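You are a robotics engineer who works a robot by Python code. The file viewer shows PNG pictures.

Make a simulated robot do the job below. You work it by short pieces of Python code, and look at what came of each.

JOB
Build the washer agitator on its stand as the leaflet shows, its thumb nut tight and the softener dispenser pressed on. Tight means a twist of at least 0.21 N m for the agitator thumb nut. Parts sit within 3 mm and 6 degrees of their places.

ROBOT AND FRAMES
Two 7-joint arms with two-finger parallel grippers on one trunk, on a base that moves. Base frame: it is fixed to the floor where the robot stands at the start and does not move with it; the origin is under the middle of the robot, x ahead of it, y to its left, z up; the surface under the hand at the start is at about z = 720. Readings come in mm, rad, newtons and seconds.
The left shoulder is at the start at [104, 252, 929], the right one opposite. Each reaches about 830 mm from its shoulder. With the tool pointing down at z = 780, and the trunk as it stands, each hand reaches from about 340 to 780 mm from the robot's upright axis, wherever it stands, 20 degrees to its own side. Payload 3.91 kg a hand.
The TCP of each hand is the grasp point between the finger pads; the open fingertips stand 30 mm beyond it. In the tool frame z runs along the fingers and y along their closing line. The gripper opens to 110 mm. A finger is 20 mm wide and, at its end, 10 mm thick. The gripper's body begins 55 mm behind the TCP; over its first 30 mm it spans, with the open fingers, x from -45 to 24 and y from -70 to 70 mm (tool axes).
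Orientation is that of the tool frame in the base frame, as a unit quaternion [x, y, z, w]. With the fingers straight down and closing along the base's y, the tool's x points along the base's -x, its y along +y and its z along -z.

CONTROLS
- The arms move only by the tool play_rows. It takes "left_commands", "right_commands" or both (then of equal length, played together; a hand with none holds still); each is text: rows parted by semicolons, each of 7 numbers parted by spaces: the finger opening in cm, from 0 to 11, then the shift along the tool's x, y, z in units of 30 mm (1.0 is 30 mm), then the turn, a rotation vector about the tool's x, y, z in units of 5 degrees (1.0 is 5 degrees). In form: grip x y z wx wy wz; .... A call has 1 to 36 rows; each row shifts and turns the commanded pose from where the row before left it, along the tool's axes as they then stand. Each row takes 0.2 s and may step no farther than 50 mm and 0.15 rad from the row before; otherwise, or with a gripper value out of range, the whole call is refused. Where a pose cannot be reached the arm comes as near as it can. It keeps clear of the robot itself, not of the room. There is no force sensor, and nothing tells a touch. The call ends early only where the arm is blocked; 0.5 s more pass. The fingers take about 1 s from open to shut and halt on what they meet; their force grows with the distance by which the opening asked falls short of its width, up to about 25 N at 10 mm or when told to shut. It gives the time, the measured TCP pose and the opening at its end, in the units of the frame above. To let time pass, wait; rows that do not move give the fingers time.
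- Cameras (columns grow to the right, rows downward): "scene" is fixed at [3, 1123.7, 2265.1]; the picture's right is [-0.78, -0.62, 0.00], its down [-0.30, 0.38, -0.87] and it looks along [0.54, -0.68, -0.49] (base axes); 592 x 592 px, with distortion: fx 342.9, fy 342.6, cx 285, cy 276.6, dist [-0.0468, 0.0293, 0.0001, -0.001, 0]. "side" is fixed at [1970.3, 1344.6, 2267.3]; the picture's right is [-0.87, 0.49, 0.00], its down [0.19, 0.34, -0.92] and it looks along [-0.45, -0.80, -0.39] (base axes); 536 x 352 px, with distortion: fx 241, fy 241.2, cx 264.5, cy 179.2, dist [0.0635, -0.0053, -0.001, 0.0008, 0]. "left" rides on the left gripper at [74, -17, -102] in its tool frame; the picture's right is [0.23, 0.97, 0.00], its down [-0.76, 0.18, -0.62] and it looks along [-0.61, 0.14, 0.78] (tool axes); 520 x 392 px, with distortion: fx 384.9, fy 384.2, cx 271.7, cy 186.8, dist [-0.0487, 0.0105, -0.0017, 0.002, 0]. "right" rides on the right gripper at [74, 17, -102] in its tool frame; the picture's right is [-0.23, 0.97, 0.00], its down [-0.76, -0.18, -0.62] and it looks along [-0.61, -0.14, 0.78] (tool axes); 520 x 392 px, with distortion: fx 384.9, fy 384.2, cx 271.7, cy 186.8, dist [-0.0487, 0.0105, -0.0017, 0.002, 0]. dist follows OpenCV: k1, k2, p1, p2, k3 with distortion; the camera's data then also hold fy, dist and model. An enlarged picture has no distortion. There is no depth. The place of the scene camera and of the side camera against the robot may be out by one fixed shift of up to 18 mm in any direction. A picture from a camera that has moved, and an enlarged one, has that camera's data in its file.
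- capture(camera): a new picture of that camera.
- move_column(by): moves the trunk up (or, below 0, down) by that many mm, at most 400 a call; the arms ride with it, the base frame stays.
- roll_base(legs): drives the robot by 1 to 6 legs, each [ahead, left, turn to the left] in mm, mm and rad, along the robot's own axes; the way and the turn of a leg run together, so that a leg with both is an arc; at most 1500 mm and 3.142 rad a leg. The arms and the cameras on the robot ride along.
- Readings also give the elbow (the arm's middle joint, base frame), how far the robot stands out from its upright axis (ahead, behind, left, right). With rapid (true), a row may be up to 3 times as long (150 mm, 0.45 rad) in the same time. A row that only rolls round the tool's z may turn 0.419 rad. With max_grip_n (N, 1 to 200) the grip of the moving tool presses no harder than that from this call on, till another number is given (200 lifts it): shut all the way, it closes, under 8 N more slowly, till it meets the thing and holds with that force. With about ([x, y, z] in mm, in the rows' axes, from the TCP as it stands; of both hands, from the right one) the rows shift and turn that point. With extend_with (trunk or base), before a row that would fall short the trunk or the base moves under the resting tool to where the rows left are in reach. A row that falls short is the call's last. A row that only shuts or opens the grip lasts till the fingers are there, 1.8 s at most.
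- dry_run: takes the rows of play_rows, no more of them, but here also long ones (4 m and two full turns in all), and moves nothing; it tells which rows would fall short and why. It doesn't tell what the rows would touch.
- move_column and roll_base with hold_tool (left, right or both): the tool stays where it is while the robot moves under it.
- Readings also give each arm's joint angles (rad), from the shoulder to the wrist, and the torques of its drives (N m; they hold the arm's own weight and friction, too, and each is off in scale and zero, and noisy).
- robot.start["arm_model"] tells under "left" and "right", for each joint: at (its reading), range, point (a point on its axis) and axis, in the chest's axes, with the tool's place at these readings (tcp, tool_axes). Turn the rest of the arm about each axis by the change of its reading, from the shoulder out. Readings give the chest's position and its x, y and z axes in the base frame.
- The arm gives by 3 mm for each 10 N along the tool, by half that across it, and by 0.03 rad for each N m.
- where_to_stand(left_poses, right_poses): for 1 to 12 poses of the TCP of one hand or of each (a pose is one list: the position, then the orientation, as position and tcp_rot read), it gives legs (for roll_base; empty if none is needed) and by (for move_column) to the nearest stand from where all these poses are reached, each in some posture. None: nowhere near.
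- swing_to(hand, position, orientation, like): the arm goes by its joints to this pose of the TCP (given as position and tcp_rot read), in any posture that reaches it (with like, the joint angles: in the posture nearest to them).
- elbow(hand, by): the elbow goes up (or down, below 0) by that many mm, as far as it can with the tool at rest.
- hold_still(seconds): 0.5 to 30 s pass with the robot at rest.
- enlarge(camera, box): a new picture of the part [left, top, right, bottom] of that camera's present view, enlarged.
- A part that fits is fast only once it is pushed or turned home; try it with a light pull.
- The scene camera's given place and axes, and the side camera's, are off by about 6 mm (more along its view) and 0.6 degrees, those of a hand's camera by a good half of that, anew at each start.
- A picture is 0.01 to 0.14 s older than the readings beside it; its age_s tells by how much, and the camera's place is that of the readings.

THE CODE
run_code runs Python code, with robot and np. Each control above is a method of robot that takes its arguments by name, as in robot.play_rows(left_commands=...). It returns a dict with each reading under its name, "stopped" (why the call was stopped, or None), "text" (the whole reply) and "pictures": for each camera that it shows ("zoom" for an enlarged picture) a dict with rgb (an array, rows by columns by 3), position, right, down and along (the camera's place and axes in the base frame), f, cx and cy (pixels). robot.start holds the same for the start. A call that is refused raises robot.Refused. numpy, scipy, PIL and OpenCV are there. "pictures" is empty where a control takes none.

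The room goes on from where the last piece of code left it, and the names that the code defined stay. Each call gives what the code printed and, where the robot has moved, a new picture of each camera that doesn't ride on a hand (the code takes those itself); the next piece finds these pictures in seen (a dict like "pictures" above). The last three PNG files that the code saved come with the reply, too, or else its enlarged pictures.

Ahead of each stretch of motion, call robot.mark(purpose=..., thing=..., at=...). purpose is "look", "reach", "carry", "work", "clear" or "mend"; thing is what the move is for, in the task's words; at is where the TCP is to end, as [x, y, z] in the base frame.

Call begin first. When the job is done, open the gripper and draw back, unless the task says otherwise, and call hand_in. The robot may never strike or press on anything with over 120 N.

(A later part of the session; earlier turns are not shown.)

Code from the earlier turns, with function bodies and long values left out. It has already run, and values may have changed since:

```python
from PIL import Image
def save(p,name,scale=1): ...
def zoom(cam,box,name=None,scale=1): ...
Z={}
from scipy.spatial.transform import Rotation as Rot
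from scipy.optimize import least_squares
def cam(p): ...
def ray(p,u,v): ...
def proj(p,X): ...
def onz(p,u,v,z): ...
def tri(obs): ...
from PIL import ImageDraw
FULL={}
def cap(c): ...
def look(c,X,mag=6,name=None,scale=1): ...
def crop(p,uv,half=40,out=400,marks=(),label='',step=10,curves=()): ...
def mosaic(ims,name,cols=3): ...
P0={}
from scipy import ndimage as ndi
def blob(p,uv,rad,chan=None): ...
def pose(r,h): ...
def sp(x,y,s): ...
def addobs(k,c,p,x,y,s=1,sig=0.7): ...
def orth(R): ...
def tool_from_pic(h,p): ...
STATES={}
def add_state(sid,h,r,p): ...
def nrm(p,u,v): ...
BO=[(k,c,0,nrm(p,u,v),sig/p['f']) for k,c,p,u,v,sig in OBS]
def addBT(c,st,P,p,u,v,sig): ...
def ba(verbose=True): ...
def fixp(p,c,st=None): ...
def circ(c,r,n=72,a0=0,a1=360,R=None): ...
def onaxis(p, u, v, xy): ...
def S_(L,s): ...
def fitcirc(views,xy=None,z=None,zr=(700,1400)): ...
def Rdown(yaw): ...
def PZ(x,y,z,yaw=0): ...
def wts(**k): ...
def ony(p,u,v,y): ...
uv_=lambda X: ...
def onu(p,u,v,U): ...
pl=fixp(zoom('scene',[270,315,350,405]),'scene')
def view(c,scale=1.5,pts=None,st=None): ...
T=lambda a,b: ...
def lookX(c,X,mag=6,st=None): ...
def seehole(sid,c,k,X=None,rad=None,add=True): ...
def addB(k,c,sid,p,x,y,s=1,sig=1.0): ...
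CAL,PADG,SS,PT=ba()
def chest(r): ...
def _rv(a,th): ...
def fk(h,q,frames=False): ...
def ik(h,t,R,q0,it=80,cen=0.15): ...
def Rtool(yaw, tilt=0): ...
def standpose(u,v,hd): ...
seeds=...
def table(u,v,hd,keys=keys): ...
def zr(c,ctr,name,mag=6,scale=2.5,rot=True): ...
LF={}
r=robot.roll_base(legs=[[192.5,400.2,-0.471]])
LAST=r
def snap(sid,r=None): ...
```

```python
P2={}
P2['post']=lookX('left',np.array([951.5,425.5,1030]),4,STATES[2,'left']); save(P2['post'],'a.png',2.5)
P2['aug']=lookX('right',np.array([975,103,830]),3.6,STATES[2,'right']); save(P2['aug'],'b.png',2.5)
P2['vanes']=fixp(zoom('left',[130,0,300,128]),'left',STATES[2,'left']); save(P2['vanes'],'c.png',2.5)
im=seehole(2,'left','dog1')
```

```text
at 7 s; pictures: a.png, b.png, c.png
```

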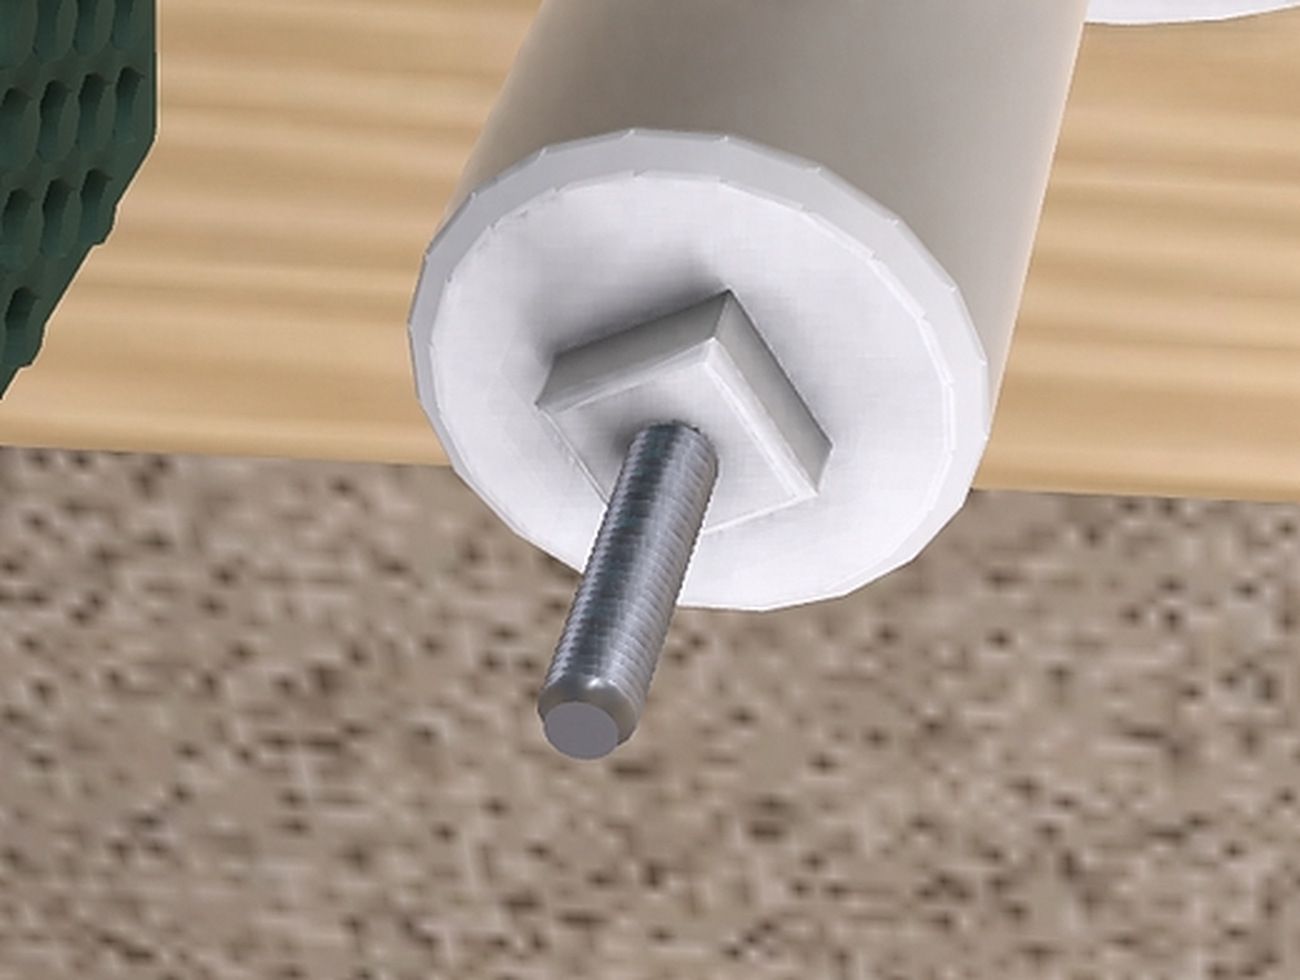

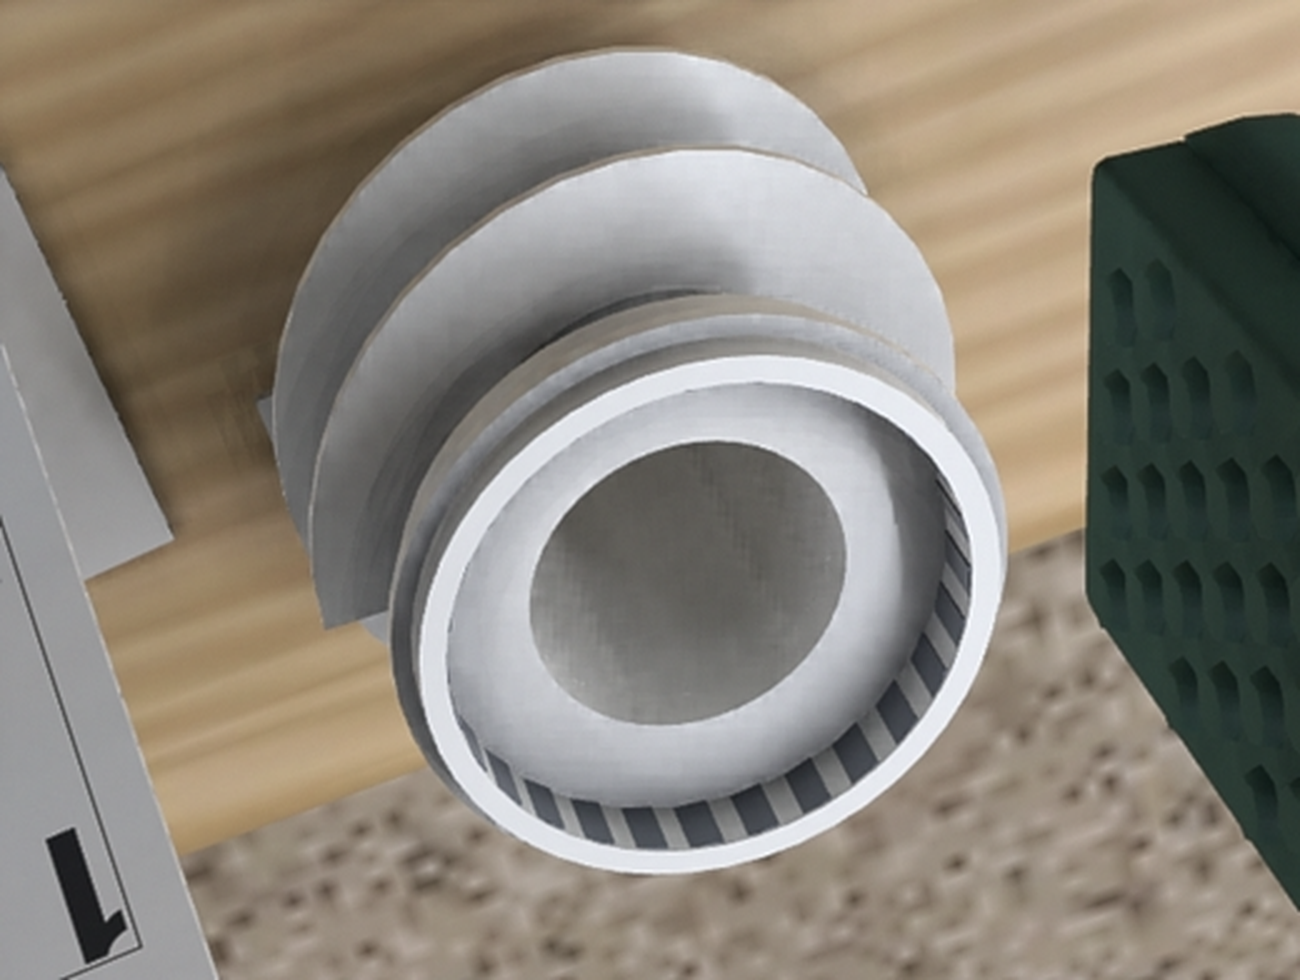

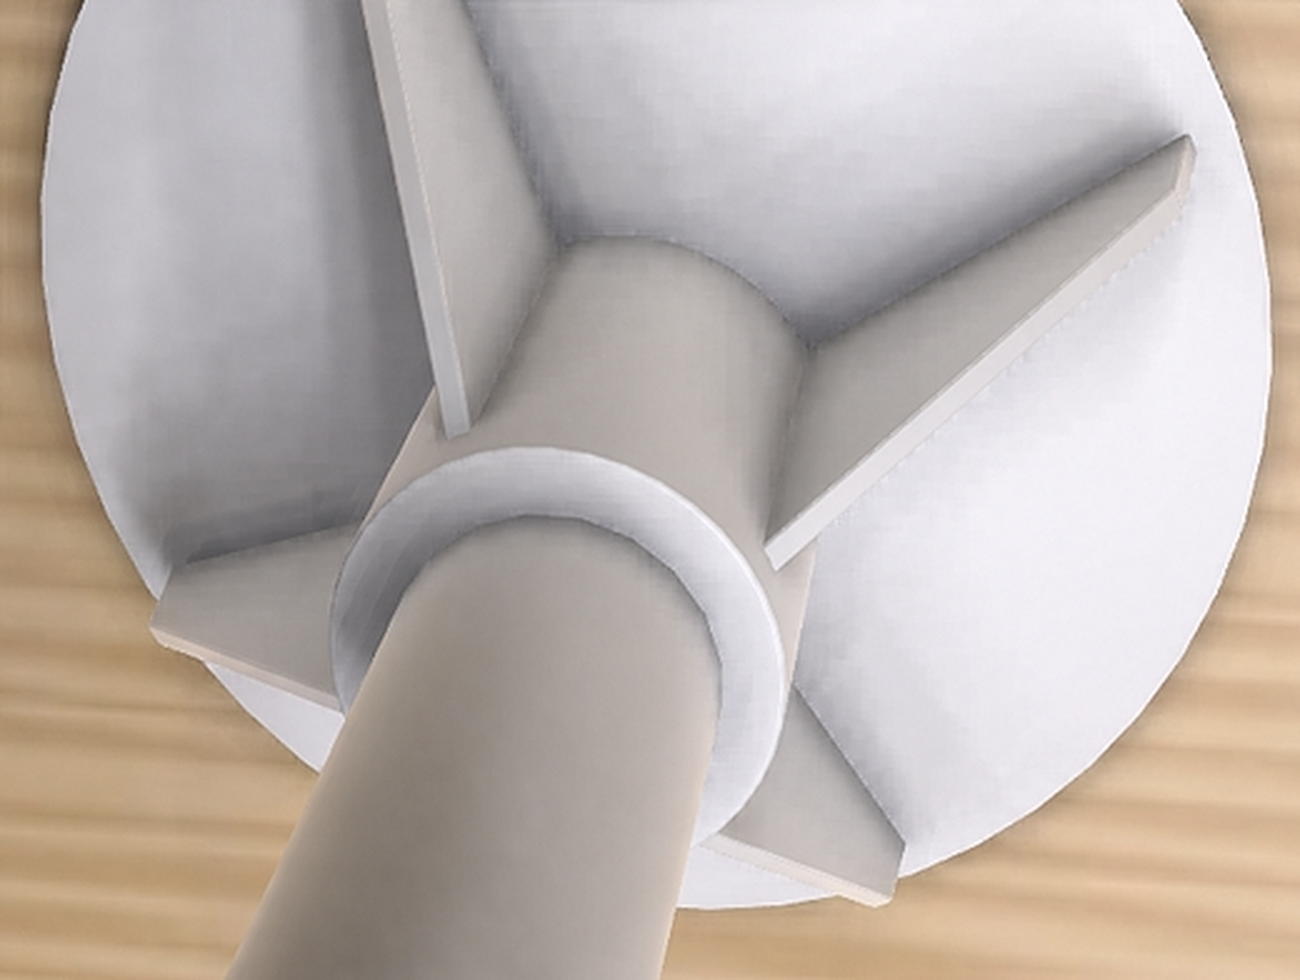

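```python
def gray(p,ch=None):
    a=np.asarray(p['rgb']).astype(float)
    return a.mean(2) if ch is None else (a@np.array(ch,float) if np.ndim(ch) else a[:,:,ch])
def edgepts(p,uv,nv,w=5,pol=0,ch=None,thr=3,sm=0.8):
    g=ndi.gaussian_filter(gray(p,ch),sm); s=np.arange(-w,w+0.01,0.25); out=[]; H,W=g.shape; idx=[]
    for i,(a,n) in enumerate(zip(uv,nv)):
        P=a+np.outer(s,n)
        if P.min()<1 or P[:,0].max()>W-2 or P[:,1].max()>H-2: continue
        t=np.array([-n[1],n[0]])
        v=np.mean([ndi.map_coordinates(g,[(P+k*t)[:,1],(P+k*t)[:,0]],order=1) for k in (-1,0,1)],0)
        d=ndi.gaussian_filter1d(np.gradient(v)*4,2); d=np.abs(d) if pol==0 else d*pol
        j=np.argmax(d)
        if d[j]<thr or j<2 or j>len(s)-3: continue
        den=d[j-1]-2*d[j]+d[j+1]; off=0.5*(d[j-1]-d[j+1])/den if den!=0 else 0
        out.append(a+n*(s[j]+off*0.25)); idx.append(i)
    return np.array(out).reshape(-1,2),idx
def circ_edges(p,c,r,w=5,pol=0,ch=None,a0=0,a1=360,n=90,R=None,thr=3):
    # pol=+1: brighter outside
    uv=proj(p,circ(c,r,n,a0,a1,R)); tg=proj(p,circ(c,r,n,a0+0.5,a1+0.5,R))-uv; uo=proj(p,circ(c,r*1.02,n,a0,a1,R))-uv
    nv=np.c_[tg[:,1],-tg[:,0]]; nv/=np.linalg.norm(nv,axis=1)[:,None]; nv*=np.sign((nv*uo).sum(1))[:,None]
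    return edgepts(p,uv,nv,w,pol,ch,thr)[0]
def onzs(p,uv,z):
    o,R=cam(p); d=np.c_[(uv[:,0]-p['cx'])/p['f'],(uv[:,1]-p['cy'])/p['f'],np.ones(len(uv))]@R
    return o+d*((z-o[2])/d[:,2])[:,None]
def refine(p,c,r,ws=(8,4,2.5),fixr=False,fixz=True,arcs=((0,360),),**k):
    c=np.array(c,float)
    for w in ws:
        E=np.vstack([circ_edges(p,c,r,w,a0=a,a1=b,n=max(8,int((b-a)/3)),**k) for a,b in arcs])
        def f(x):
            z=c[2] if fixz else x[3]; rr=r if fixr else x[2]
            return np.linalg.norm(onzs(p,E,z)[:,:2]-x[:2],axis=1)-rr
        mm=np.linalg.norm(c-p['position'])/p['f']
        s=least_squares(f,np.r_[c[:2],r,c[2]],loss='cauchy',f_scale=0.6*mm)
        c=np.r_[s.x[:2],c[2] if fixz else s.x[3]]; r=r if fixr else s.x[2]
    return c,float(r),E,float(np.median(np.abs(s.fun)))
def show(p,name,curves=(),pts=(),scale=2.5):
    im=Image.fromarray(p['rgb'].astype(np.uint8)); im=im.resize((int(im.width*scale),int(im.height*scale)),Image.LANCZOS); d=ImageDraw.Draw(im)
    for cu in curves:
        for x,y in (proj(p,cu)+0.5)*scale-0.5: d.ellipse([x-1,y-1,x+1,y+1],fill=(255,0,255))
    for E in pts:
        for x,y in (np.atleast_2d(E)+0.5)*scale-0.5: d.ellipse([x-1,y-1,x+1,y+1],fill=(0,255,0))
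    if name: im.save(name)
    return im
addB('stud0','left',2,P2['post'],581,730,2.5,0.7)
# auger rim in three cameras
for nm,p,c,sid in [('r',P2['aug'],'right',2),('sc',fixp(Z['sc_aug'],'scene'),'scene',0),('sd',fixp(Z['sd_aug'],'side'),'side',0)]:
    c0_=np.array([975,103,878.3])
    if nm=='r': c0_=fitcirc([(p,S_([(418,670),(760,355),(1001,570),(670,874)],2.5))],z=878.3)[0]
    co,ro,E,e=refine(p,c0_,48,ws=(4,2.5),pol=-1); ci,ri,E2,e2=refine(p,co,43,ws=(4,2.5),pol=1); print(nm,co,ro,e,ci,ri,e2)
    BO.append(('aug',c,sid,nrm(p,*proj(p,(co+ci)/2)[0]),0.5/p['f']))
BO=[o for o in BO if not (o[0]=='B' and o[1]=='left')]
CAL,PADG,SS,PT=ba()
pp=fixp(P2['post'],'left',SS[2,'left']); BX=PT['stud0'][:2]
print('post chamfer low',fitcirc([(pp,S_([(543,148),(633,128),(728,136),(819,168),(897,219),(956,287),(987,362),(989,436),(408,322),(427,253),(474,193),(765,611)],2.5))],xy=BX,zr=(980,1040)))
print('post top',fitcirc([(pp,S_([(563,187),(639,171),(720,178),(803,208),(874,257),(924,320),(951,386),(950,447),(451,274),(495,222)],2.5))],xy=BX,zr=(980,1040)))
V=np.array([onz(pp,*sp(*a,2.5),1011)[:2] for a in [(543,148),(633,128),(728,136),(819,168),(897,219),(956,287),(987,362),(989,436),(408,322),(427,253),(474,193)]])-BX
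print(np.degrees(np.arctan2(V[:,1],V[:,0]))%18,np.linalg.norm(V,axis=1))
K=np.array([onz(pp,*sp(*a,2.5),1013.5)[:2] for a in [(553,356),(729,290),(833,446)]])-BX; print(K,np.degrees(np.arctan2(*(K[1]-K[0])[::-1])),np.degrees(np.arctan2(*(K[2]-K[1])[::-1])),np.linalg.norm(K[1]-K[0]),np.linalg.norm(K[2]-K[1]))
pv=fixp(P2['vanes'],'left',SS[2,'left'])
print('vanes',[ (onz(pv,*sp(*a,2.5),752)[:2]-BX) for a in [(1186,188),(156,634),(884,901)]])
pg=fixp(P2['aug'],'right',SS[2,'right']); 
for z in (838,842,846): X=onz(pg,*sp(326,629,2.5),z)-PT['aug']; print('flight end',z,np.hypot(*X[:2]),np.degrees(np.arctan2(X[1],X[0])))
r0=fixp(FULL['right'],'right',SS[2,'right']); print('leaflet corner',uv_(tri([(r0,*sp(1282-780,252,1.5)),(fixp(pl,'scene'),80,234)])[0]))
```

```text
r [976.08 102.29 878.3 ] 48.061920322445594 0.032903621016505014 [975.97 102.31 878.3 ] 43.394086135115806 0.05615116180080193
sc [975.17 103.58 878.3 ] 47.9574220010346 0.04132720177443616 [975.05 103.71 878.3 ] 43.26239506163969 0.09261110942480144
sd [975.96 103.72 878.3 ] 48.089587937237006 0.06636479629819547 [976.11 103.86 878.3 ] 43.22048237759199 0.13496418004321242
cost 15.115540810484044 n 90 shift [ 3.87  4.82 -4.34] pad [ 9.62  0.4  29.68]
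scene [-0.34  2.54 -1.14 -2.1  -1.22  0.27] sd [4.03 3.74 3.79 2.06 1.63 1.14]
side [ 1.84 -0.66 -0.5   3.65 -1.47 -1.38] sd [4.2  3.68 3.78 1.18 1.39 2.18]
left [ 3.77  1.57  0.16 -1.87  0.57  1.18] sd [0.56 0.31 0.84 1.89 1.68 1.17]
right [-5.6  -3.34  1.76 -0.59  2.86 -3.26] sd [0.49 0.32 0.83 1.83 1.68 1.13]
(0, 'left') [ 0.12  0.45  0.22  0.24 -0.13  0.11]
(0, 'right') [ 0.77 -0.54  0.29 -0.15 -0.71 -0.74]
(1, 'left') [-0.01 -0.2  -0.17 -0.12  0.04  0.09]
(1, 'right') [-0.43 -0.14 -0.16 -0.04  0.55  0.43]
(2, 'left') [-0.27  0.03  0.   -0.18  0.23 -0.12]
(2, 'right') [-0.17  0.35 -0.13  0.22  0.16  0.14]
A [580.32  98.48 727.44] [0.93 0.82 1.51]
B [620.32 230.63 727.55] [0.96 0.85 1.52]
C [712.86  58.68 727.49] [0.88 0.79 1.53]
D [752.84 191.32 727.29] [0.94 0.78 1.53]
S1 [642.66  66.12 724.93] [0.85 0.75 1.57]
S2 [689.72 223.15 725.86] [0.93 0.74 1.61]
aug [976.09 102.4  878.24] [1.05 0.84 1.58]
cam [681.8  509.22 741.77] [0.93 0.73 1.37]
cap [502.61 -45.39 732.83] [0.84 0.97 1.66]
dog1 [862.42 172.17 734.89] [0.96 0.78 1.57]
dog2 [673.5  -38.54 734.89] [0.81 0.78 1.57]
dog3 [ 604.79 -109.46  734.89] [0.81 0.87 1.58]
dog4 [ 431.27 -131.71  734.89] [0.89 1.01 1.57]
nut [675.79 320.76 732.99] [0.85 0.66 1.4 ]
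shaft [666.35 145.   788.27] [0.81 0.69 1.43]
stud0 [ 952.54  424.8  1061.09] [1.08 0.74 1.31]
v1 [935.6  535.04 727.56] [1.38 1.19 1.92]
v2 [1061.5   443.05  728.19] [1.49 1.3  2.04]
v3 [841.16 409.87 727.91] [1.3  1.2  2.05]
v4 [967.72 314.46 725.96] [1.37 1.29 2.08]
big []
post chamfer low (array([ 952.54,  424.8 , 1011.15]), 25.96, 0.21)
post top (array([ 952.54,  424.8 , 1013.56]), 23.07, 0.24)
[8.89 8.46 8.54 8.61 8.83 8.55 8.55 8.73 8.46 9.04 9.02] [25.92 25.97 25.86 25.8  25.9  26.   26.05 26.04 25.88 25.77 25.67]
[[ -6.95 -10.67]
 [ -9.71   7.14]
 [  8.08   9.97]] 98.80277711520804 9.04479692123835 18.025690000238313 18.007634653636924
vanes [array([-16.  , 108.29]), array([  17.98, -108.94]), array([109.35,  15.15])]
flight end 838 59.723244643536184 -109.74627511737815
flight end 842 59.78545181576353 -111.87791587609568
flight end 846 59.93017251118908 -114.00219309102766
leaflet corner [893.04 291.54 982.17]
at 7 s; pictures: none, as the robot has not moved
```

```python
from scipy.spatial.transform import Slerp
CMD={}; GRIP={'left':11.0,'right':11.0}
def est(h,r=None,p=None):
    r=r or LAST; t,R=pose(r,h); c,Rc=chest(r); t3,R3=fk(h,r[h+'_joint angles'])
    ts=[t,c+Rc@t3]
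    if p is not None: ts.append(tool_from_pic(h,p)[0])
    return np.mean(ts,0),R.as_matrix()
for h in ['left','right']: CMD[h]=(SS[2,h][0].copy(),SS[2,h][1].copy())
def plan(h,wps,v=35,w=0.11,blend=40,ease=2.0,start=None,g0=None):
    """wps: list of (pos,R or None,grip or None). returns list of (pos,R,grip)"""
    t0,R0=start or CMD[h]; P=[np.array(t0,float)]; Rs=[R0]; Gs=[GRIP[h] if g0 is None else g0]
    for wp in wps:
        P.append(np.array(wp[0],float)); Rs.append(Rs[-1] if len(wp)<2 or wp[1] is None else wp[1]); Gs.append(Gs[-1] if len(wp)<3 or wp[2] is None else wp[2])
    n=len(P)-1; L=[np.linalg.norm(P[i+1]-P[i]) for i in range(n)]
    s=np.linspace(0,n,200*n+1); X=np.array([np.interp(s,range(n+1),[p[k] for p in P]) for k in range(3)]).T
    for i in range(1,n):
        b=min(blend,0.48*L[i-1],0.48*L[i])
        if b<0.5: continue
        a0=i-b/L[i-1]; a1=i+b/L[i]; A=P[i]+(P[i-1]-P[i])*b/L[i-1]; B=P[i]+(P[i+1]-P[i])*b/L[i]
        m=(s>=a0)&(s<=a1); u=np.where(s[m]<i,0.5*(s[m]-a0)/(i-a0),0.5+0.5*(s[m]-i)/(a1-i))[:,None]
        X[m]=(1-u)**2*A+2*u*(1-u)*P[i]+u**2*B
    RR=Slerp(range(n+1),Rot.from_matrix(np.array(Rs)))(s); G=np.interp(s,range(n+1),Gs)
    vs=np.broadcast_to(np.array(v,float),(n,)); vv=vs[np.minimum(s[:-1].astype(int),n-1)]
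    dR=(RR[:-1].inv()*RR[1:]).as_rotvec()
    wl=np.where(np.linalg.norm(dR[:,:2],axis=1)<0.02*np.abs(dR[:,2]),w,min(w,0.13))
    c=np.maximum.reduce([np.linalg.norm(np.diff(X,axis=0),axis=1)/vv,np.linalg.norm(dR,axis=1)/wl,np.abs(np.diff(G))/2.0])+1e-9
    C=np.r_[0,np.cumsum(c)]; T=C[-1]; N=int(np.ceil(T+ease)); N=max(N,1)
    tt=(np.arange(N*20)+0.5)/20; prof=np.minimum(1,np.minimum(tt,N-tt)/max(ease,1e-3)); cum=np.cumsum(prof); cum=cum/cum[-1]*T
    out=[]
    for k in range(1,N+1):
        sk=np.interp(cum[20*k-1],C,s); 
        out.append((np.array([np.interp(sk,s,X[:,j]) for j in range(3)]),Slerp(range(n+1),Rot.from_matrix(np.array(Rs)))(min(sk,n)).as_matrix(),float(np.interp(sk,s,G))))
    return out
def rows(h,seq,start=None):
    t,R=start or CMD[h]; out=[]
    for p,Rn,g in seq:
        d=R.T@(p-t)/30; w=Rot.from_matrix(R.T@Rn).as_rotvec()/np.radians(5)
        out.append('%.3f %.5f %.5f %.5f %.5f %.5f %.5f'%(g,*d,*w)); t,R=p,Rn
    return '; '.join(out)
def yawof(R): return float(np.degrees(np.arctan2(-R[0,1],R[1,1])))
def report(r,hs):
    print('t',r['clock'],'stopped',r['stopped'])
    for h in hs:
        t,R=est(h,r); print(h,'at',t,'err',t-CMD[h][0],'rot err(deg)',np.degrees(Rot.from_matrix(R@CMD[h][1].T).as_rotvec()),'yaw %.1f'%yawof(R),'w',r[h+'_gripper_width'],'q',np.array(r[h+'_joint angles']),'tau',np.array(r[h+'_joint torques']))
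    print('chest',r['chest position'])
def play(left=None,right=None,dry=False,**k):
    global LAST
    seqs={h:list(s) for h,s in (('left',left),('right',right)) if s}
    N=max(len(s) for s in seqs.values())
    for s in seqs.values(): s+= [s[-1]]*(N-len(s))
    if dry:
        r=robot.dry_run(**{h+'_commands':rows(h,s[::-1][::(N+35)//36][::-1]) for h,s in seqs.items()}); print(N,'rows:',r['text']); return r
    for i in range(0,N,36):
        r=robot.play_rows(**{h+'_commands':rows(h,s[i:i+36]) for h,s in seqs.items()},**k); LAST=r
        for h,s in seqs.items(): e=s[i:i+36][-1]; CMD[h]=(e[0],e[1]); GRIP[h]=e[2]
        extra=[l for l in r['text'].split('\n') if not l.startswith(('clock','left_','right_','trunk tr','robot x','stands out','chest'))]
        if extra: print('NOTE',extra)
        if r['stopped']: break
    report(r,seqs); return r
def hold(h,g,n=1): return [(CMD[h][0],CMD[h][1],g)]*n
def ikw(h,t,R,q0,**k):
    c,Rc=chest(LAST); q,e,m,el=ik(h,Rc.T@(np.array(t)-c),Rc.T@R,q0,120,**k); return q,e,m,c+Rc@el
def fkw(h,q):
    c,Rc=chest(LAST); t,R,Js=fk(h,q,True); return c+Rc@t,Rc@R,c+Rc@Js[3][0]
BX=PT['stud0'][:2].copy()
qL,e,m,el=ikw('left',[*BX,1135],Rtool(-18.3),seeds[1]); print(qL,e,m,el)
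q0=np.array(LAST['left_joint angles'])
for a in np.linspace(0,1,11):
    t,R,el=fkw('left',q0+(qL-q0)*a); print(t,R[:,2],el)
play(left=plan('left',[([*BX,1135],Rtool(-18.3)),([*BX,1013],),([*BX,1100],),([666,145,1100],Rtool(-43.8))]),dry=True)
```

```text
[ 2.56  0.84 -1.77  1.28  1.84 -1.84  0.6 ] 3.863730697866301e-13 0.17089856530744596 [ 751.18  641.4  1236.59]
[ 864.23  529.39 1194.63] [ 0. -0. -1.] [ 638.81  731.65 1324.11]
[ 870.42  608.09 1188.2 ] [ 0.02 -0.11 -0.99] [ 611.54  779.2  1293.43]
[ 871.9   663.16 1159.11] [ 0.01 -0.22 -0.98] [ 596.83  812.67 1249.94]
[ 876.15  687.54 1116.74] [-0.02 -0.33 -0.94] [ 597.32  829.81 1201.52]
[ 886.23  680.45 1073.52] [-0.07 -0.42 -0.9 ] [ 612.85  830.22 1156.73]
[ 900.94  647.14 1040.53] [-0.14 -0.47 -0.87] [ 640.48  815.35 1123.48]
[ 916.76  596.97 1024.58] [-0.2  -0.47 -0.86] [ 674.96  788.2  1107.74]
[ 930.39  540.86 1027.55] [-0.23 -0.41 -0.88] [ 709.71  752.88 1112.64]
[ 940.49  488.84 1048.06] [-0.22 -0.3  -0.93] [ 737.81  713.9  1138.16]
[ 947.63  448.54 1084.07] [-0.14 -0.16 -0.98] [ 753.14  675.56 1181.28]
[ 952.54  424.8  1135.  ] [-0.  0. -1.] [ 751.18  641.4  1236.59]
22 rows: left hand would fall short: row 17, 18, 19, 20, 21, 22 (row 17: joint 2 at its end (1 is at the shoulder); short by 10.0 mm and 0.017 rad; another posture of the arm reaches the last pose; with extend_with the robot looks for a place from which the rows are in reach)
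at 7 s; pictures: scene, side
```

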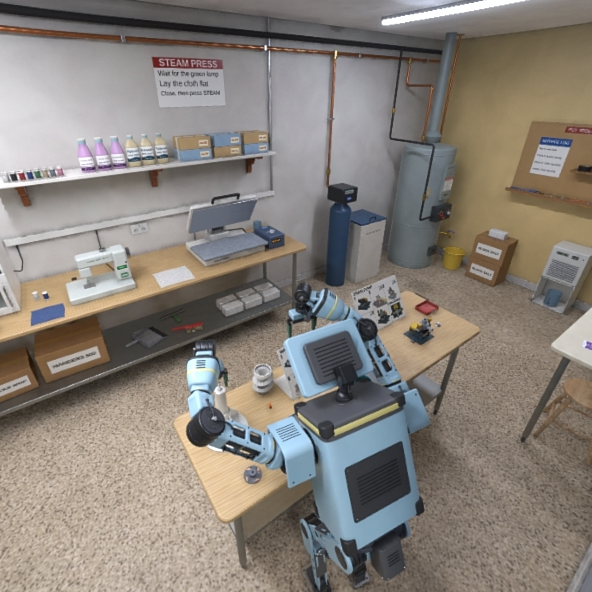

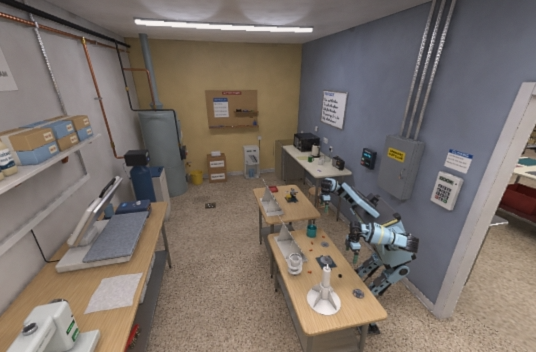

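```python
tgt=[*BX,1185.0]; qL,e,m,el=ikw('left',tgt,Rtool(-18.3),seeds[1]); print(qL,e,m,el)
robot.mark(purpose='reach',thing='agitator base',at=[float(BX[0]),float(BX[1]),1013.0])
try:
    r=robot.swing_to(hand='left',position=[float(a) for a in tgt],orientation=[float(a) for a in Rot.from_matrix(Rtool(-18.3)).as_quat()],like=[float(a) for a in qL]); LAST=r
    CMD['left']=(np.array(tgt),Rtool(-18.3)); print(r['text']); report(r,['left'])
except robot.Refused as e: print('refused',e)
```

```text
[ 2.65  0.76 -1.81  1.15  1.89 -1.91  0.55] 2.2274522914497224e-14 0.09806972398680514 [ 744.84  624.4  1264.12]
clock: 13.5
left_position: [951.2, 424.6, 1184.9]
left_tcp_rot: [0.159, 0.987, -0.001, 0.0]
left_gripper_width: 110.0
left_joint angles: [2.672, 0.759, -1.841, 1.147, 1.913, -1.895, 0.536]
left_joint torques: [20.1, -4.37, 5.4, -0.12, -0.08, 0.15, -0.14]
left_elbow: [742.8, 623.6, 1267.4]
right_position: [716.8, 103.5, 1296.4]
right_tcp_rot: [0.234, 0.972, 0.0, 0.0]
right_gripper_width: 110.0
right_joint angles: [2.768, -0.007, -1.602, 0.815, -0.991, 2.012, -2.196]
right_joint torques: [15.32, 2.78, 3.39, -2.32, -0.07, -0.02, 0.02]
right_elbow: [461.7, -0.2, 1341.8]
trunk travel left (down, up): [-388.0, 127.0]
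robot x, y, heading: [283.5, 343.1, -0.468]
stands out: [610.0, 296.0, 531.0, 307.0]
chest position: [323.6, 321.5, 1133.5]
chest axes: [[0.7873, -0.4012, -0.4682], [0.4541, 0.891, 0.0001], [0.4172, -0.2127, 0.8836]]
t 13.5 stopped None
left at [ 951.89  424.64 1185.53] err [-0.65 -0.16  0.53] rot err(deg) [-0.11  0.02 -0.  ] yaw -18.3 w 110.0 q [ 2.67  0.76 -1.84  1.15  1.91 -1.9   0.54] tau [20.1  -4.37  5.4  -0.12 -0.08  0.15 -0.14]
chest [323.6, 321.5, 1133.5]
at 14 s; pictures: scene, side
```

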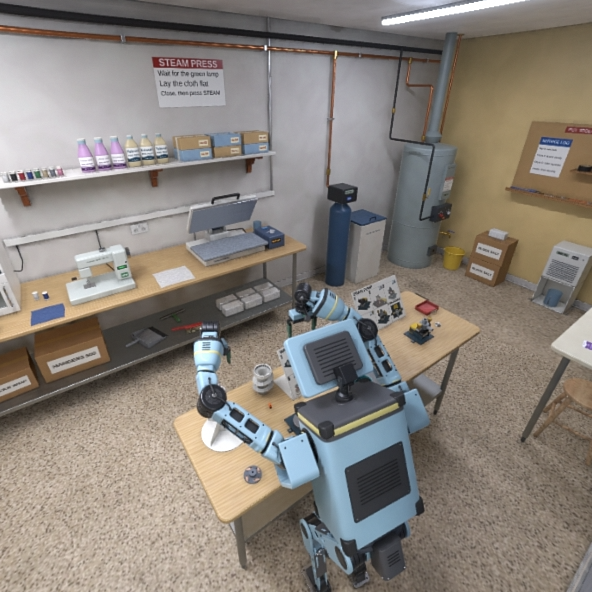

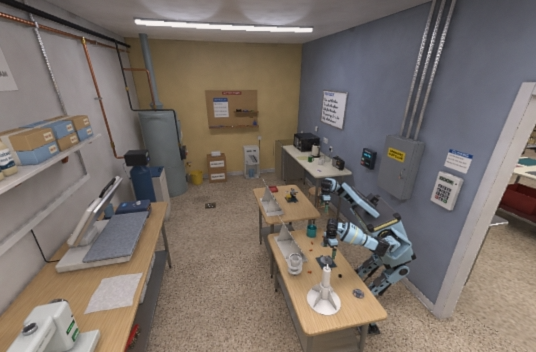

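```python
snap(3)
lc=fixp(Z['l_cam'],'left',SS[0,'left']); CX=PT['cam'][:2]
def symz(p,L,s,c):
    f=lambda z:np.mean([onz(p,*sp(*a,s),z[0])[:2] for a in L],0)-c
    z=least_squares(f,[730]).x[0]; P=np.array([onz(p,*sp(*a,s),z)[:2] for a in L])-c
    return round(z,2),np.linalg.norm(P,axis=1),np.degrees(np.arctan2(P[:,1],P[:,0])),P
print('pins',symz(lc,[(319,361),(714,355),(329,643),(703,639)],2,CX)[:3])
print('stops',symz(lc,[(223,454),(535,241),(803,475),(494,669)],2,CX)[:3])
print('mark tips',symz(lc,[(142,389),(578,140),(879,468),(455,691)],2,CX)[:3])
print('hub',refine(lc,PT['cam'],17,ws=(4,2))[:2],'disc',refine(lc,[*CX,725.3],41.4,ws=(4,2))[:2])
print('pin dia',np.linalg.norm(onz(lc,*sp(690,350,2),737)-onz(lc,*sp(738,348,2),737)),'stop dia',np.linalg.norm(onz(lc,*sp(516,232,2),731)-onz(lc,*sp(554,232,2),731)))
rd=fixp(Z['r_dogs'],'right',SS[0,'right']); zt=PT['dog2'][2]
def local(P,o,a):
    a=np.radians(a); return (np.array(P)[:,:2]-o[:2])@np.array([[np.cos(a),-np.sin(a)],[np.sin(a),np.cos(a)]])
DA={}
for k,L in [('dog2',[(867,688),(840,645),(899,657),(834,567),(903,557)]),('dog3',[(51,206),(100,178),(91,236),(195,167),(213,238)])]:
    P=np.array([onz(rd,*sp(*a,2),zt) for a in L]); d=P[0]-PT[k]; DA[k]=np.degrees(np.arctan2(d[1],d[0])); print(k,DA[k],local(P,PT[k],DA[k]))
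    print(refine(rd,PT[k],5.8,ws=(3,2),ch=0)[:2],refine(rd,PT[k],2.7,ws=(3,2),ch=0)[:2])
for k,uv in [('dog1',(289,277.8)),('dog4',(294,281.8))]:
    d=onz(fixp(P0[k,'scene'],'scene'),*uv,zt)-PT[k]; DA[k]=np.degrees(np.arctan2(d[1],d[0])); print(k,DA[k],np.linalg.norm(d))
print('dog bottom',fitcirc([(rd,S_([(862,444),(835,455),(890,455),(817,490),(905,490)],2))],xy=PT['dog2'][:2],zr=(700,740)))
mosaic([view('left',1.5,PT),view('right',1.5,PT)],'a.png',2)
```

```text
pins (np.float64(737.12), array([28.9 , 29.01, 28.77, 29.06]), array([-120.82,  149.35,  -30.48,   59.21]))
stops (np.float64(730.96), array([31.22, 31.17, 31.19, 31.  ]), array([ -79.43, -169.58,  100.25,   10.39]))
mark tips (np.float64(725.39), array([40.35, 40.45, 40.51, 40.46]), array([ -85.04, -175.17,   95.1 ,    5.18]))
hub (array([681.82, 509.23, 741.77]), 16.938825761950003) disc (array([681.72, 509.18, 725.3 ]), 41.413616199435516)
pin dia 4.957336714884076 stop dia 3.913108936904532
dog2 -10.91321834648036 [[24.92 -0.  ]
 [17.58 -3.77]
 [19.95  4.75]
 [ 4.85 -4.32]
 [ 3.68  5.56]]
(array([673.44, -38.65, 734.89]), 6.312961691445302) (array([673.57, -38.64, 734.89]), 2.7882540752914085)
dog3 -100.45701446430267 [[24.83 -0.  ]
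 [17.67 -3.54]
 [20.17  4.47]
 [ 4.83 -4.39]
 [ 3.84  5.61]]
(array([ 604.57, -109.34,  734.89]), 6.174813835328227) (array([ 604.8 , -109.53,  734.89]), 2.8052196562933513)
dog1 -32.953152833576056 24.57497905027441
dog4 -57.32043823495522 24.636317486334953
dog bottom (array([673.5 , -38.54, 719.8 ]), 6.43, 0.13)
at 14 s; pictures: a.png
```

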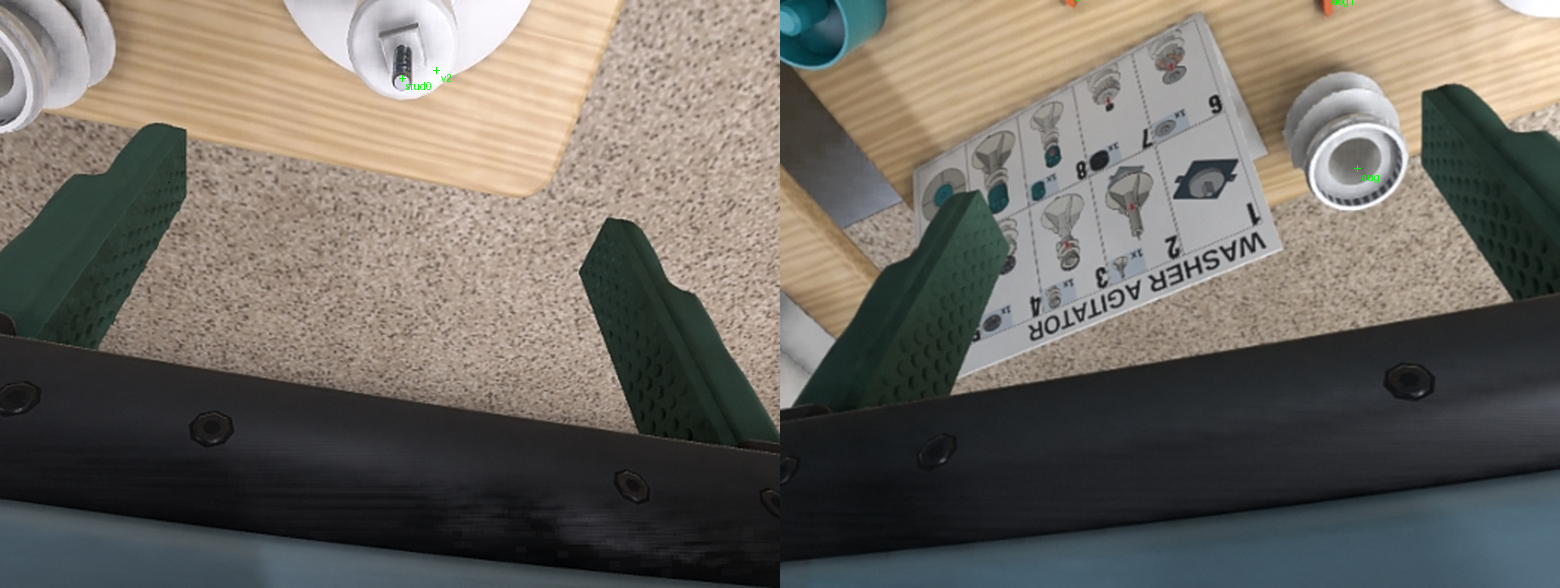

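```python
p=lookX('left',PT['stud0'],6,STATES[3,'left']); 
uv0=proj(p,PT['stud0'])[0]
crop(p,uv0,80,640,[uv0],'stud').save('a.png'); P3=p
dv=lambda a:np.array([np.cos(np.radians(a)),np.sin(np.radians(a)),0])
W3=PT['dog3']+20*dv(DA['dog3']); W3[2]=900
sl=plan('left',[([*BX,1013],Rtool(-18.3),7.0)],v=25)
sr=plan('right',[([630,-80,1180],Rtool(-60),8.0),(W3,Rtool(DA['dog3']),3.0)],v=40,blend=80)
print(len(sl),len(sr))
r=play(left=sl,right=sr,dry=True)
```

```text
9 15
15 rows: every row is in reach
at 14 s; pictures: scene, side, a.png
```

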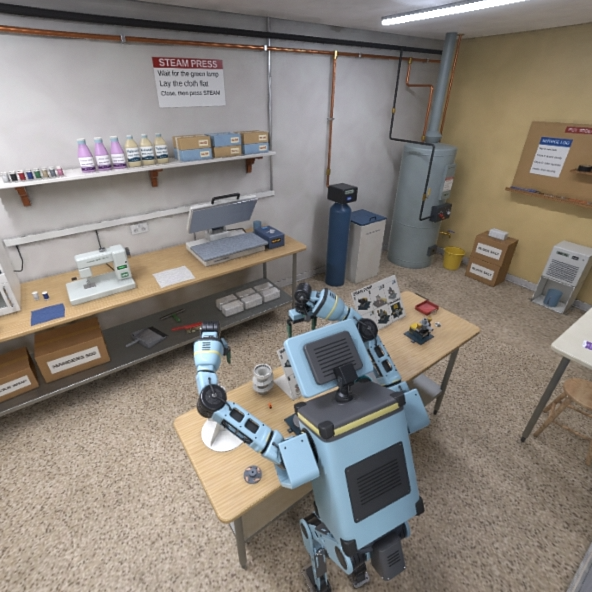

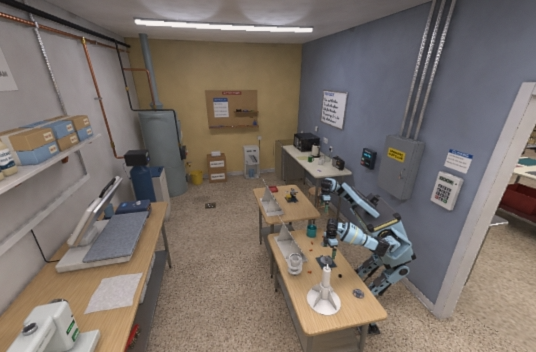

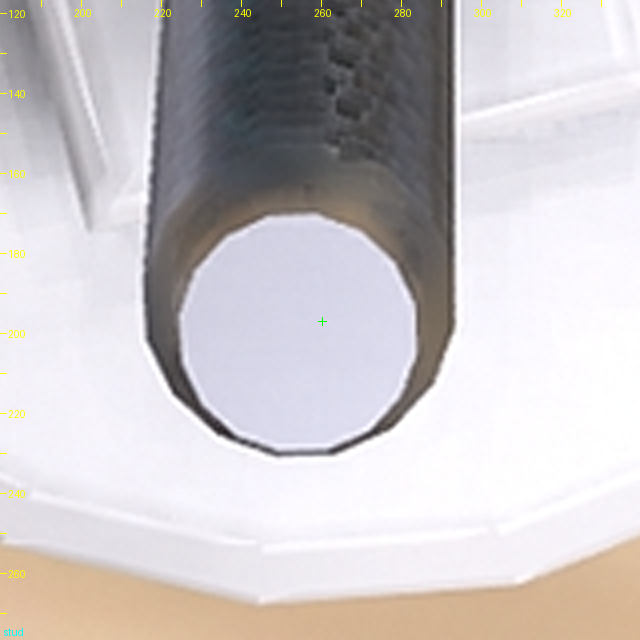

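```python
BO.append(('stud0','left',3,nrm(P3,254,199.6),0.5/P3['f']))
robot.mark(purpose='reach',thing='agitator base',at=[float(BX[0]),float(BX[1]),1013.0])
sl=plan('left',[([*BX,1013],Rtool(-18.3),7.0)],v=14)
r=play(left=sl,right=sr)
snap(4)
mosaic([view('left',1.5,PT),view('right',1.5,PT)],'a.png',2)
lookX('side',np.array([*BX,1000]),5); save(lookX('side',np.array([*BX,1030]),6),'b.png',2)
```

```text
NOTE ["left joints allow a turn about the tool's z of: [3.665, -2.443]", "right joints allow a turn about the tool's z of: [4.014, -1.92]"]
t 17.3 stopped None
left at [ 953.08  424.4  1012.82] err [ 0.54 -0.4  -0.18] rot err(deg) [ 0.  0. -0.] yaw -18.3 w 69.8 q [ 2.42  0.92 -1.89  1.45  1.79 -1.57  0.65] tau [20.75 -2.75  6.66 -0.24  0.01  0.09 -0.11]
right at [ 602.22 -130.15  899.44] err [ 1.06 -1.02 -0.56] rot err(deg) [-0.07  0.09 -0.01] yaw -100.5 w 30.0 q [ 2.32  0.87 -2.04  1.83 -1.47  1.28 -0.95] tau [15.35 -2.87  6.93 -0.34  0.05  0.14  0.02]
chest [323.3, 322.0, 1135.7]
at 17 s; pictures: scene, side, a.png, b.png
```

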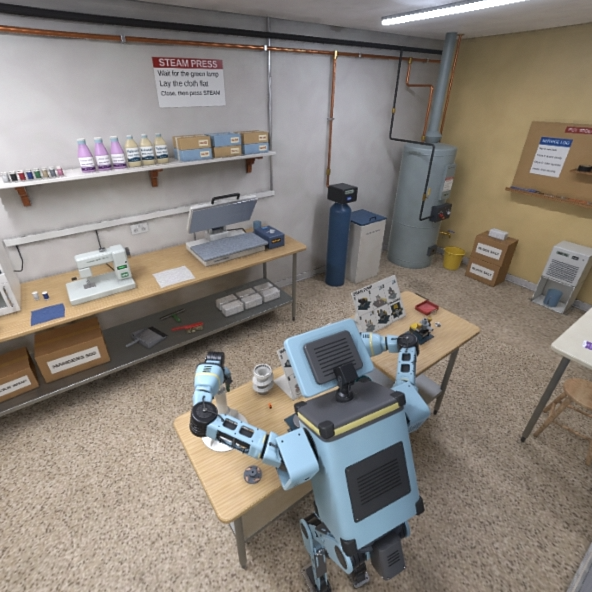

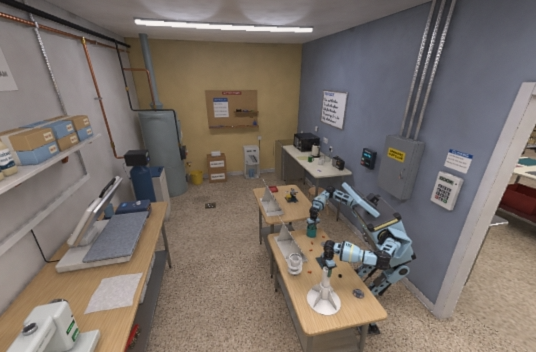

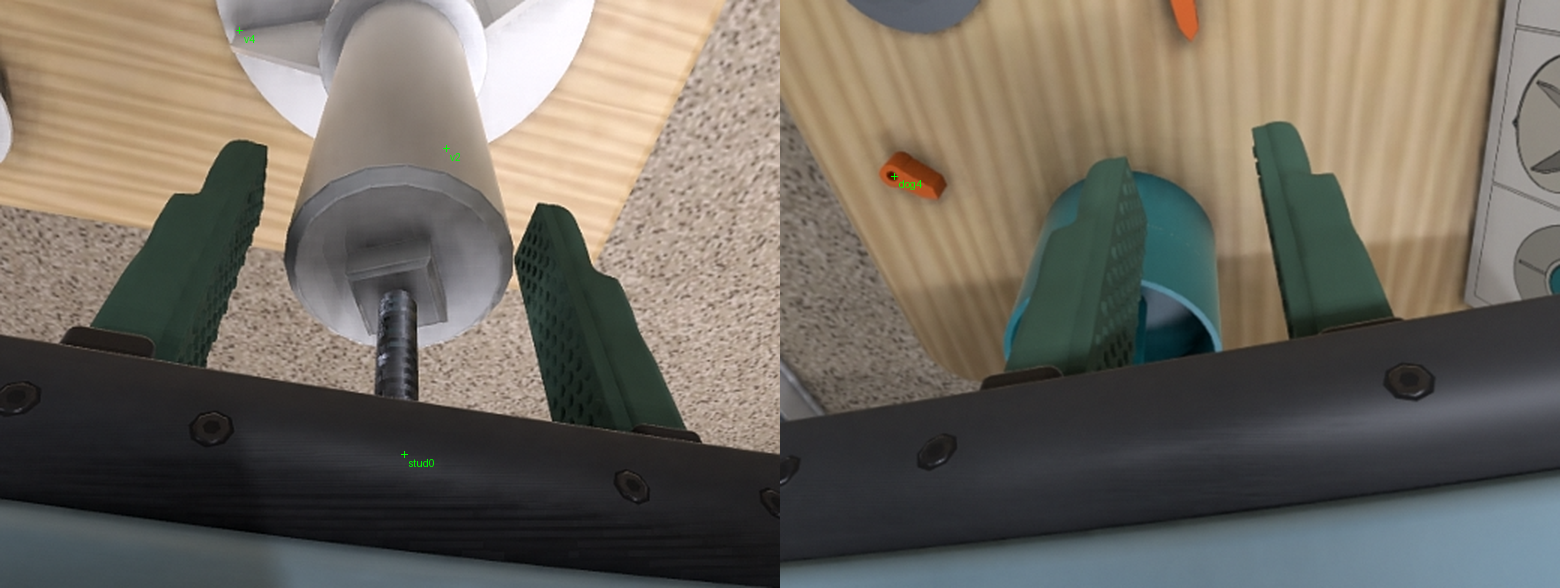

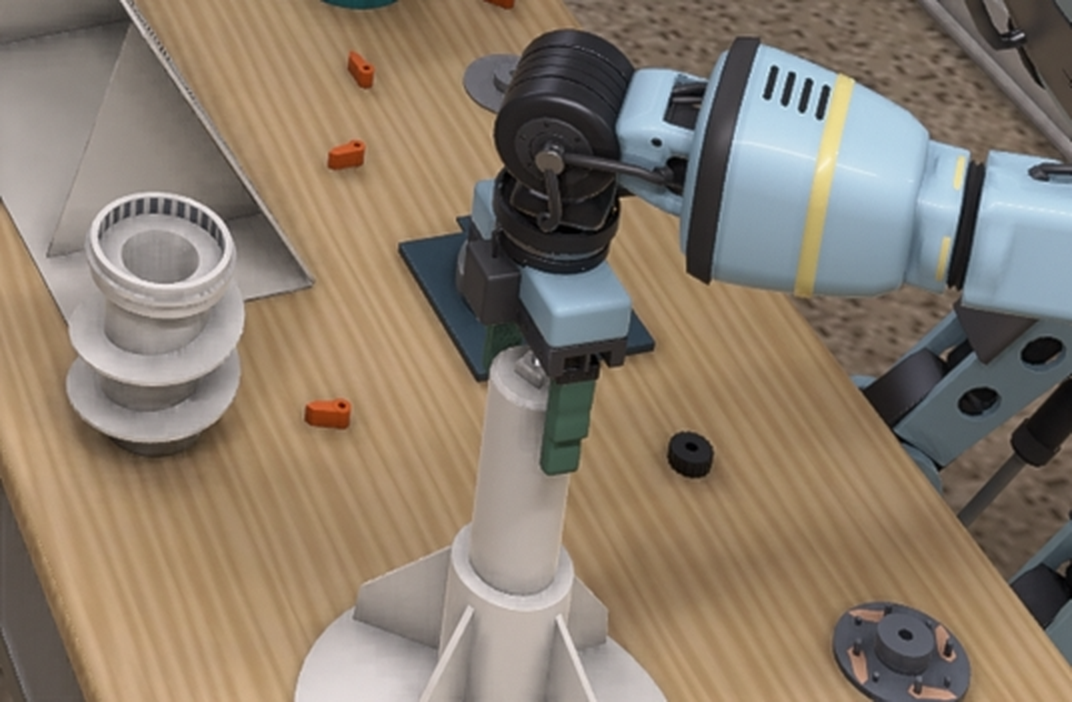

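```python
def axR(rx,ry,yaw=0): return Rot.from_rotvec([np.radians(rx),np.radians(ry),0]).as_matrix()@Rot.from_euler('z',yaw,degrees=True).as_matrix()
def planepts(p,uv,o3,R):
    o,Rc=cam(p); d=np.c_[(uv[:,0]-p['cx'])/p['f'],(uv[:,1]-p['cy'])/p['f'],np.ones(len(uv))]@Rc
    n=R[:,2]; s=((o3-o)@n)/(d@n); return (o+d*s[:,None]-o3)@R
def pixres(p,E,c,r,R):
    L=planepts(p,E,c,R); a=np.arctan2(L[:,1],L[:,0])
    f=lambda a:proj(p,c+np.c_[r*np.cos(a),r*np.sin(a),0*a]@R.T)
    U=f(a); T=f(a+0.01)-U; T/=np.linalg.norm(T,axis=1)[:,None]
    return (E-U)[:,0]*T[:,1]-(E-U)[:,1]*T[:,0]
def fitaxis(items,x0,prior=(50,50,50,5,5),ws=(8,4,2.5),verbose=True,thr=3,fs=0.7):
    """items: (pic,z,r,arcs,pol,ch); x=[x,y,z,rx,ry] of the part's origin"""
    x=np.array(x0,float); x0=x.copy()
    for w in ws:
        R=axR(x[3],x[4]); Es=[]
        for p,z,r,arcs,pol,ch in items:
            Es.append(np.vstack([circ_edges(p,x[:3]+R[:,2]*z,r,w,pol,ch,a,b,max(8,int((b-a)/3)),R,thr) for a,b in arcs]))
        def f(x,sep=False):
            R=axR(x[3],x[4]); o=[pixres(it[0],E,x[:3]+R[:,2]*it[1],it[2],R) if len(E) else np.zeros(0) for it,E in zip(items,Es)]
            return o if sep else np.r_[np.concatenate(o)/3,(x-x0)/np.array(prior)*0.3]*3
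        s=least_squares(f,x,loss='cauchy',f_scale=max(fs,w/4)); x=s.x
    if verbose:
        sd=np.sqrt(np.diag(np.linalg.inv(s.jac.T@s.jac)))
        print('fit',x,'sd',sd,[(len(o),round(float(np.median(o)),2),round(float(np.median(np.abs(o))),2)) for o in f(x,True) if len(o)])
    return x,Es
def curves(items,x,p):
    R=axR(x[3],x[4]); return [circ(x[:3]+R[:,2]*z,r,max(8,int((b-a)/4)),a,b,R) for q,z,r,arcs,pol,ch in items if q is p for a,b in arcs]
def showfit(items,x,Es,p,name,scale=2): return show(p,name,curves(items,x,p),[E for it,E in zip(items,Es) if it[0] is p],scale)
im=seehole(4,'right','dog4')
st=STATES[4,'left']
pa=fixp(zoom('left',[180,105,355,237]),'left',st); pb=fixp(zoom('left',[135,0,400,200]),'left',st)
save(pa,'a.png',2.5)
ZT=719.8
items=[(pa,1011.15-ZT,25.8,[(0,360)],0,None),(pb,723.3-ZT,119.4,[(-100,-45),(10,60)],-1,[0,0,1])]
x,Es=fitaxis(items,[*BX,ZT,0,0],prior=(50,50,50,0.01,0.01))
showfit(items,x,Es,pa,'a.png'); showfit(items,x,Es,pb,'b.png'); im.save('c.png')
print(refine(pb,[*BX,723.3],119.4,ws=(5,3),arcs=[(-100,-45),(10,60)],pol=-1,ch=[0,0,1])[:2])
print(refine(pa,[*BX,1011.15],25.8,ws=(8,3),fixr=True,fixz=False)[:2])
```

```text
fit [953.76 423.42 719.33  -0.09  -0.1 ] sd [0.21 0.15 0.1  0.03 0.04] [(100, 0.01, 0.56), (25, -0.09, 0.13)]
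(array([953.25, 423.48, 723.3 ]), 119.6237166736124)
(array([ 953.22,  423.88, 1010.72]), 25.8)
at 17 s; pictures: a.png, b.png, c.png
```

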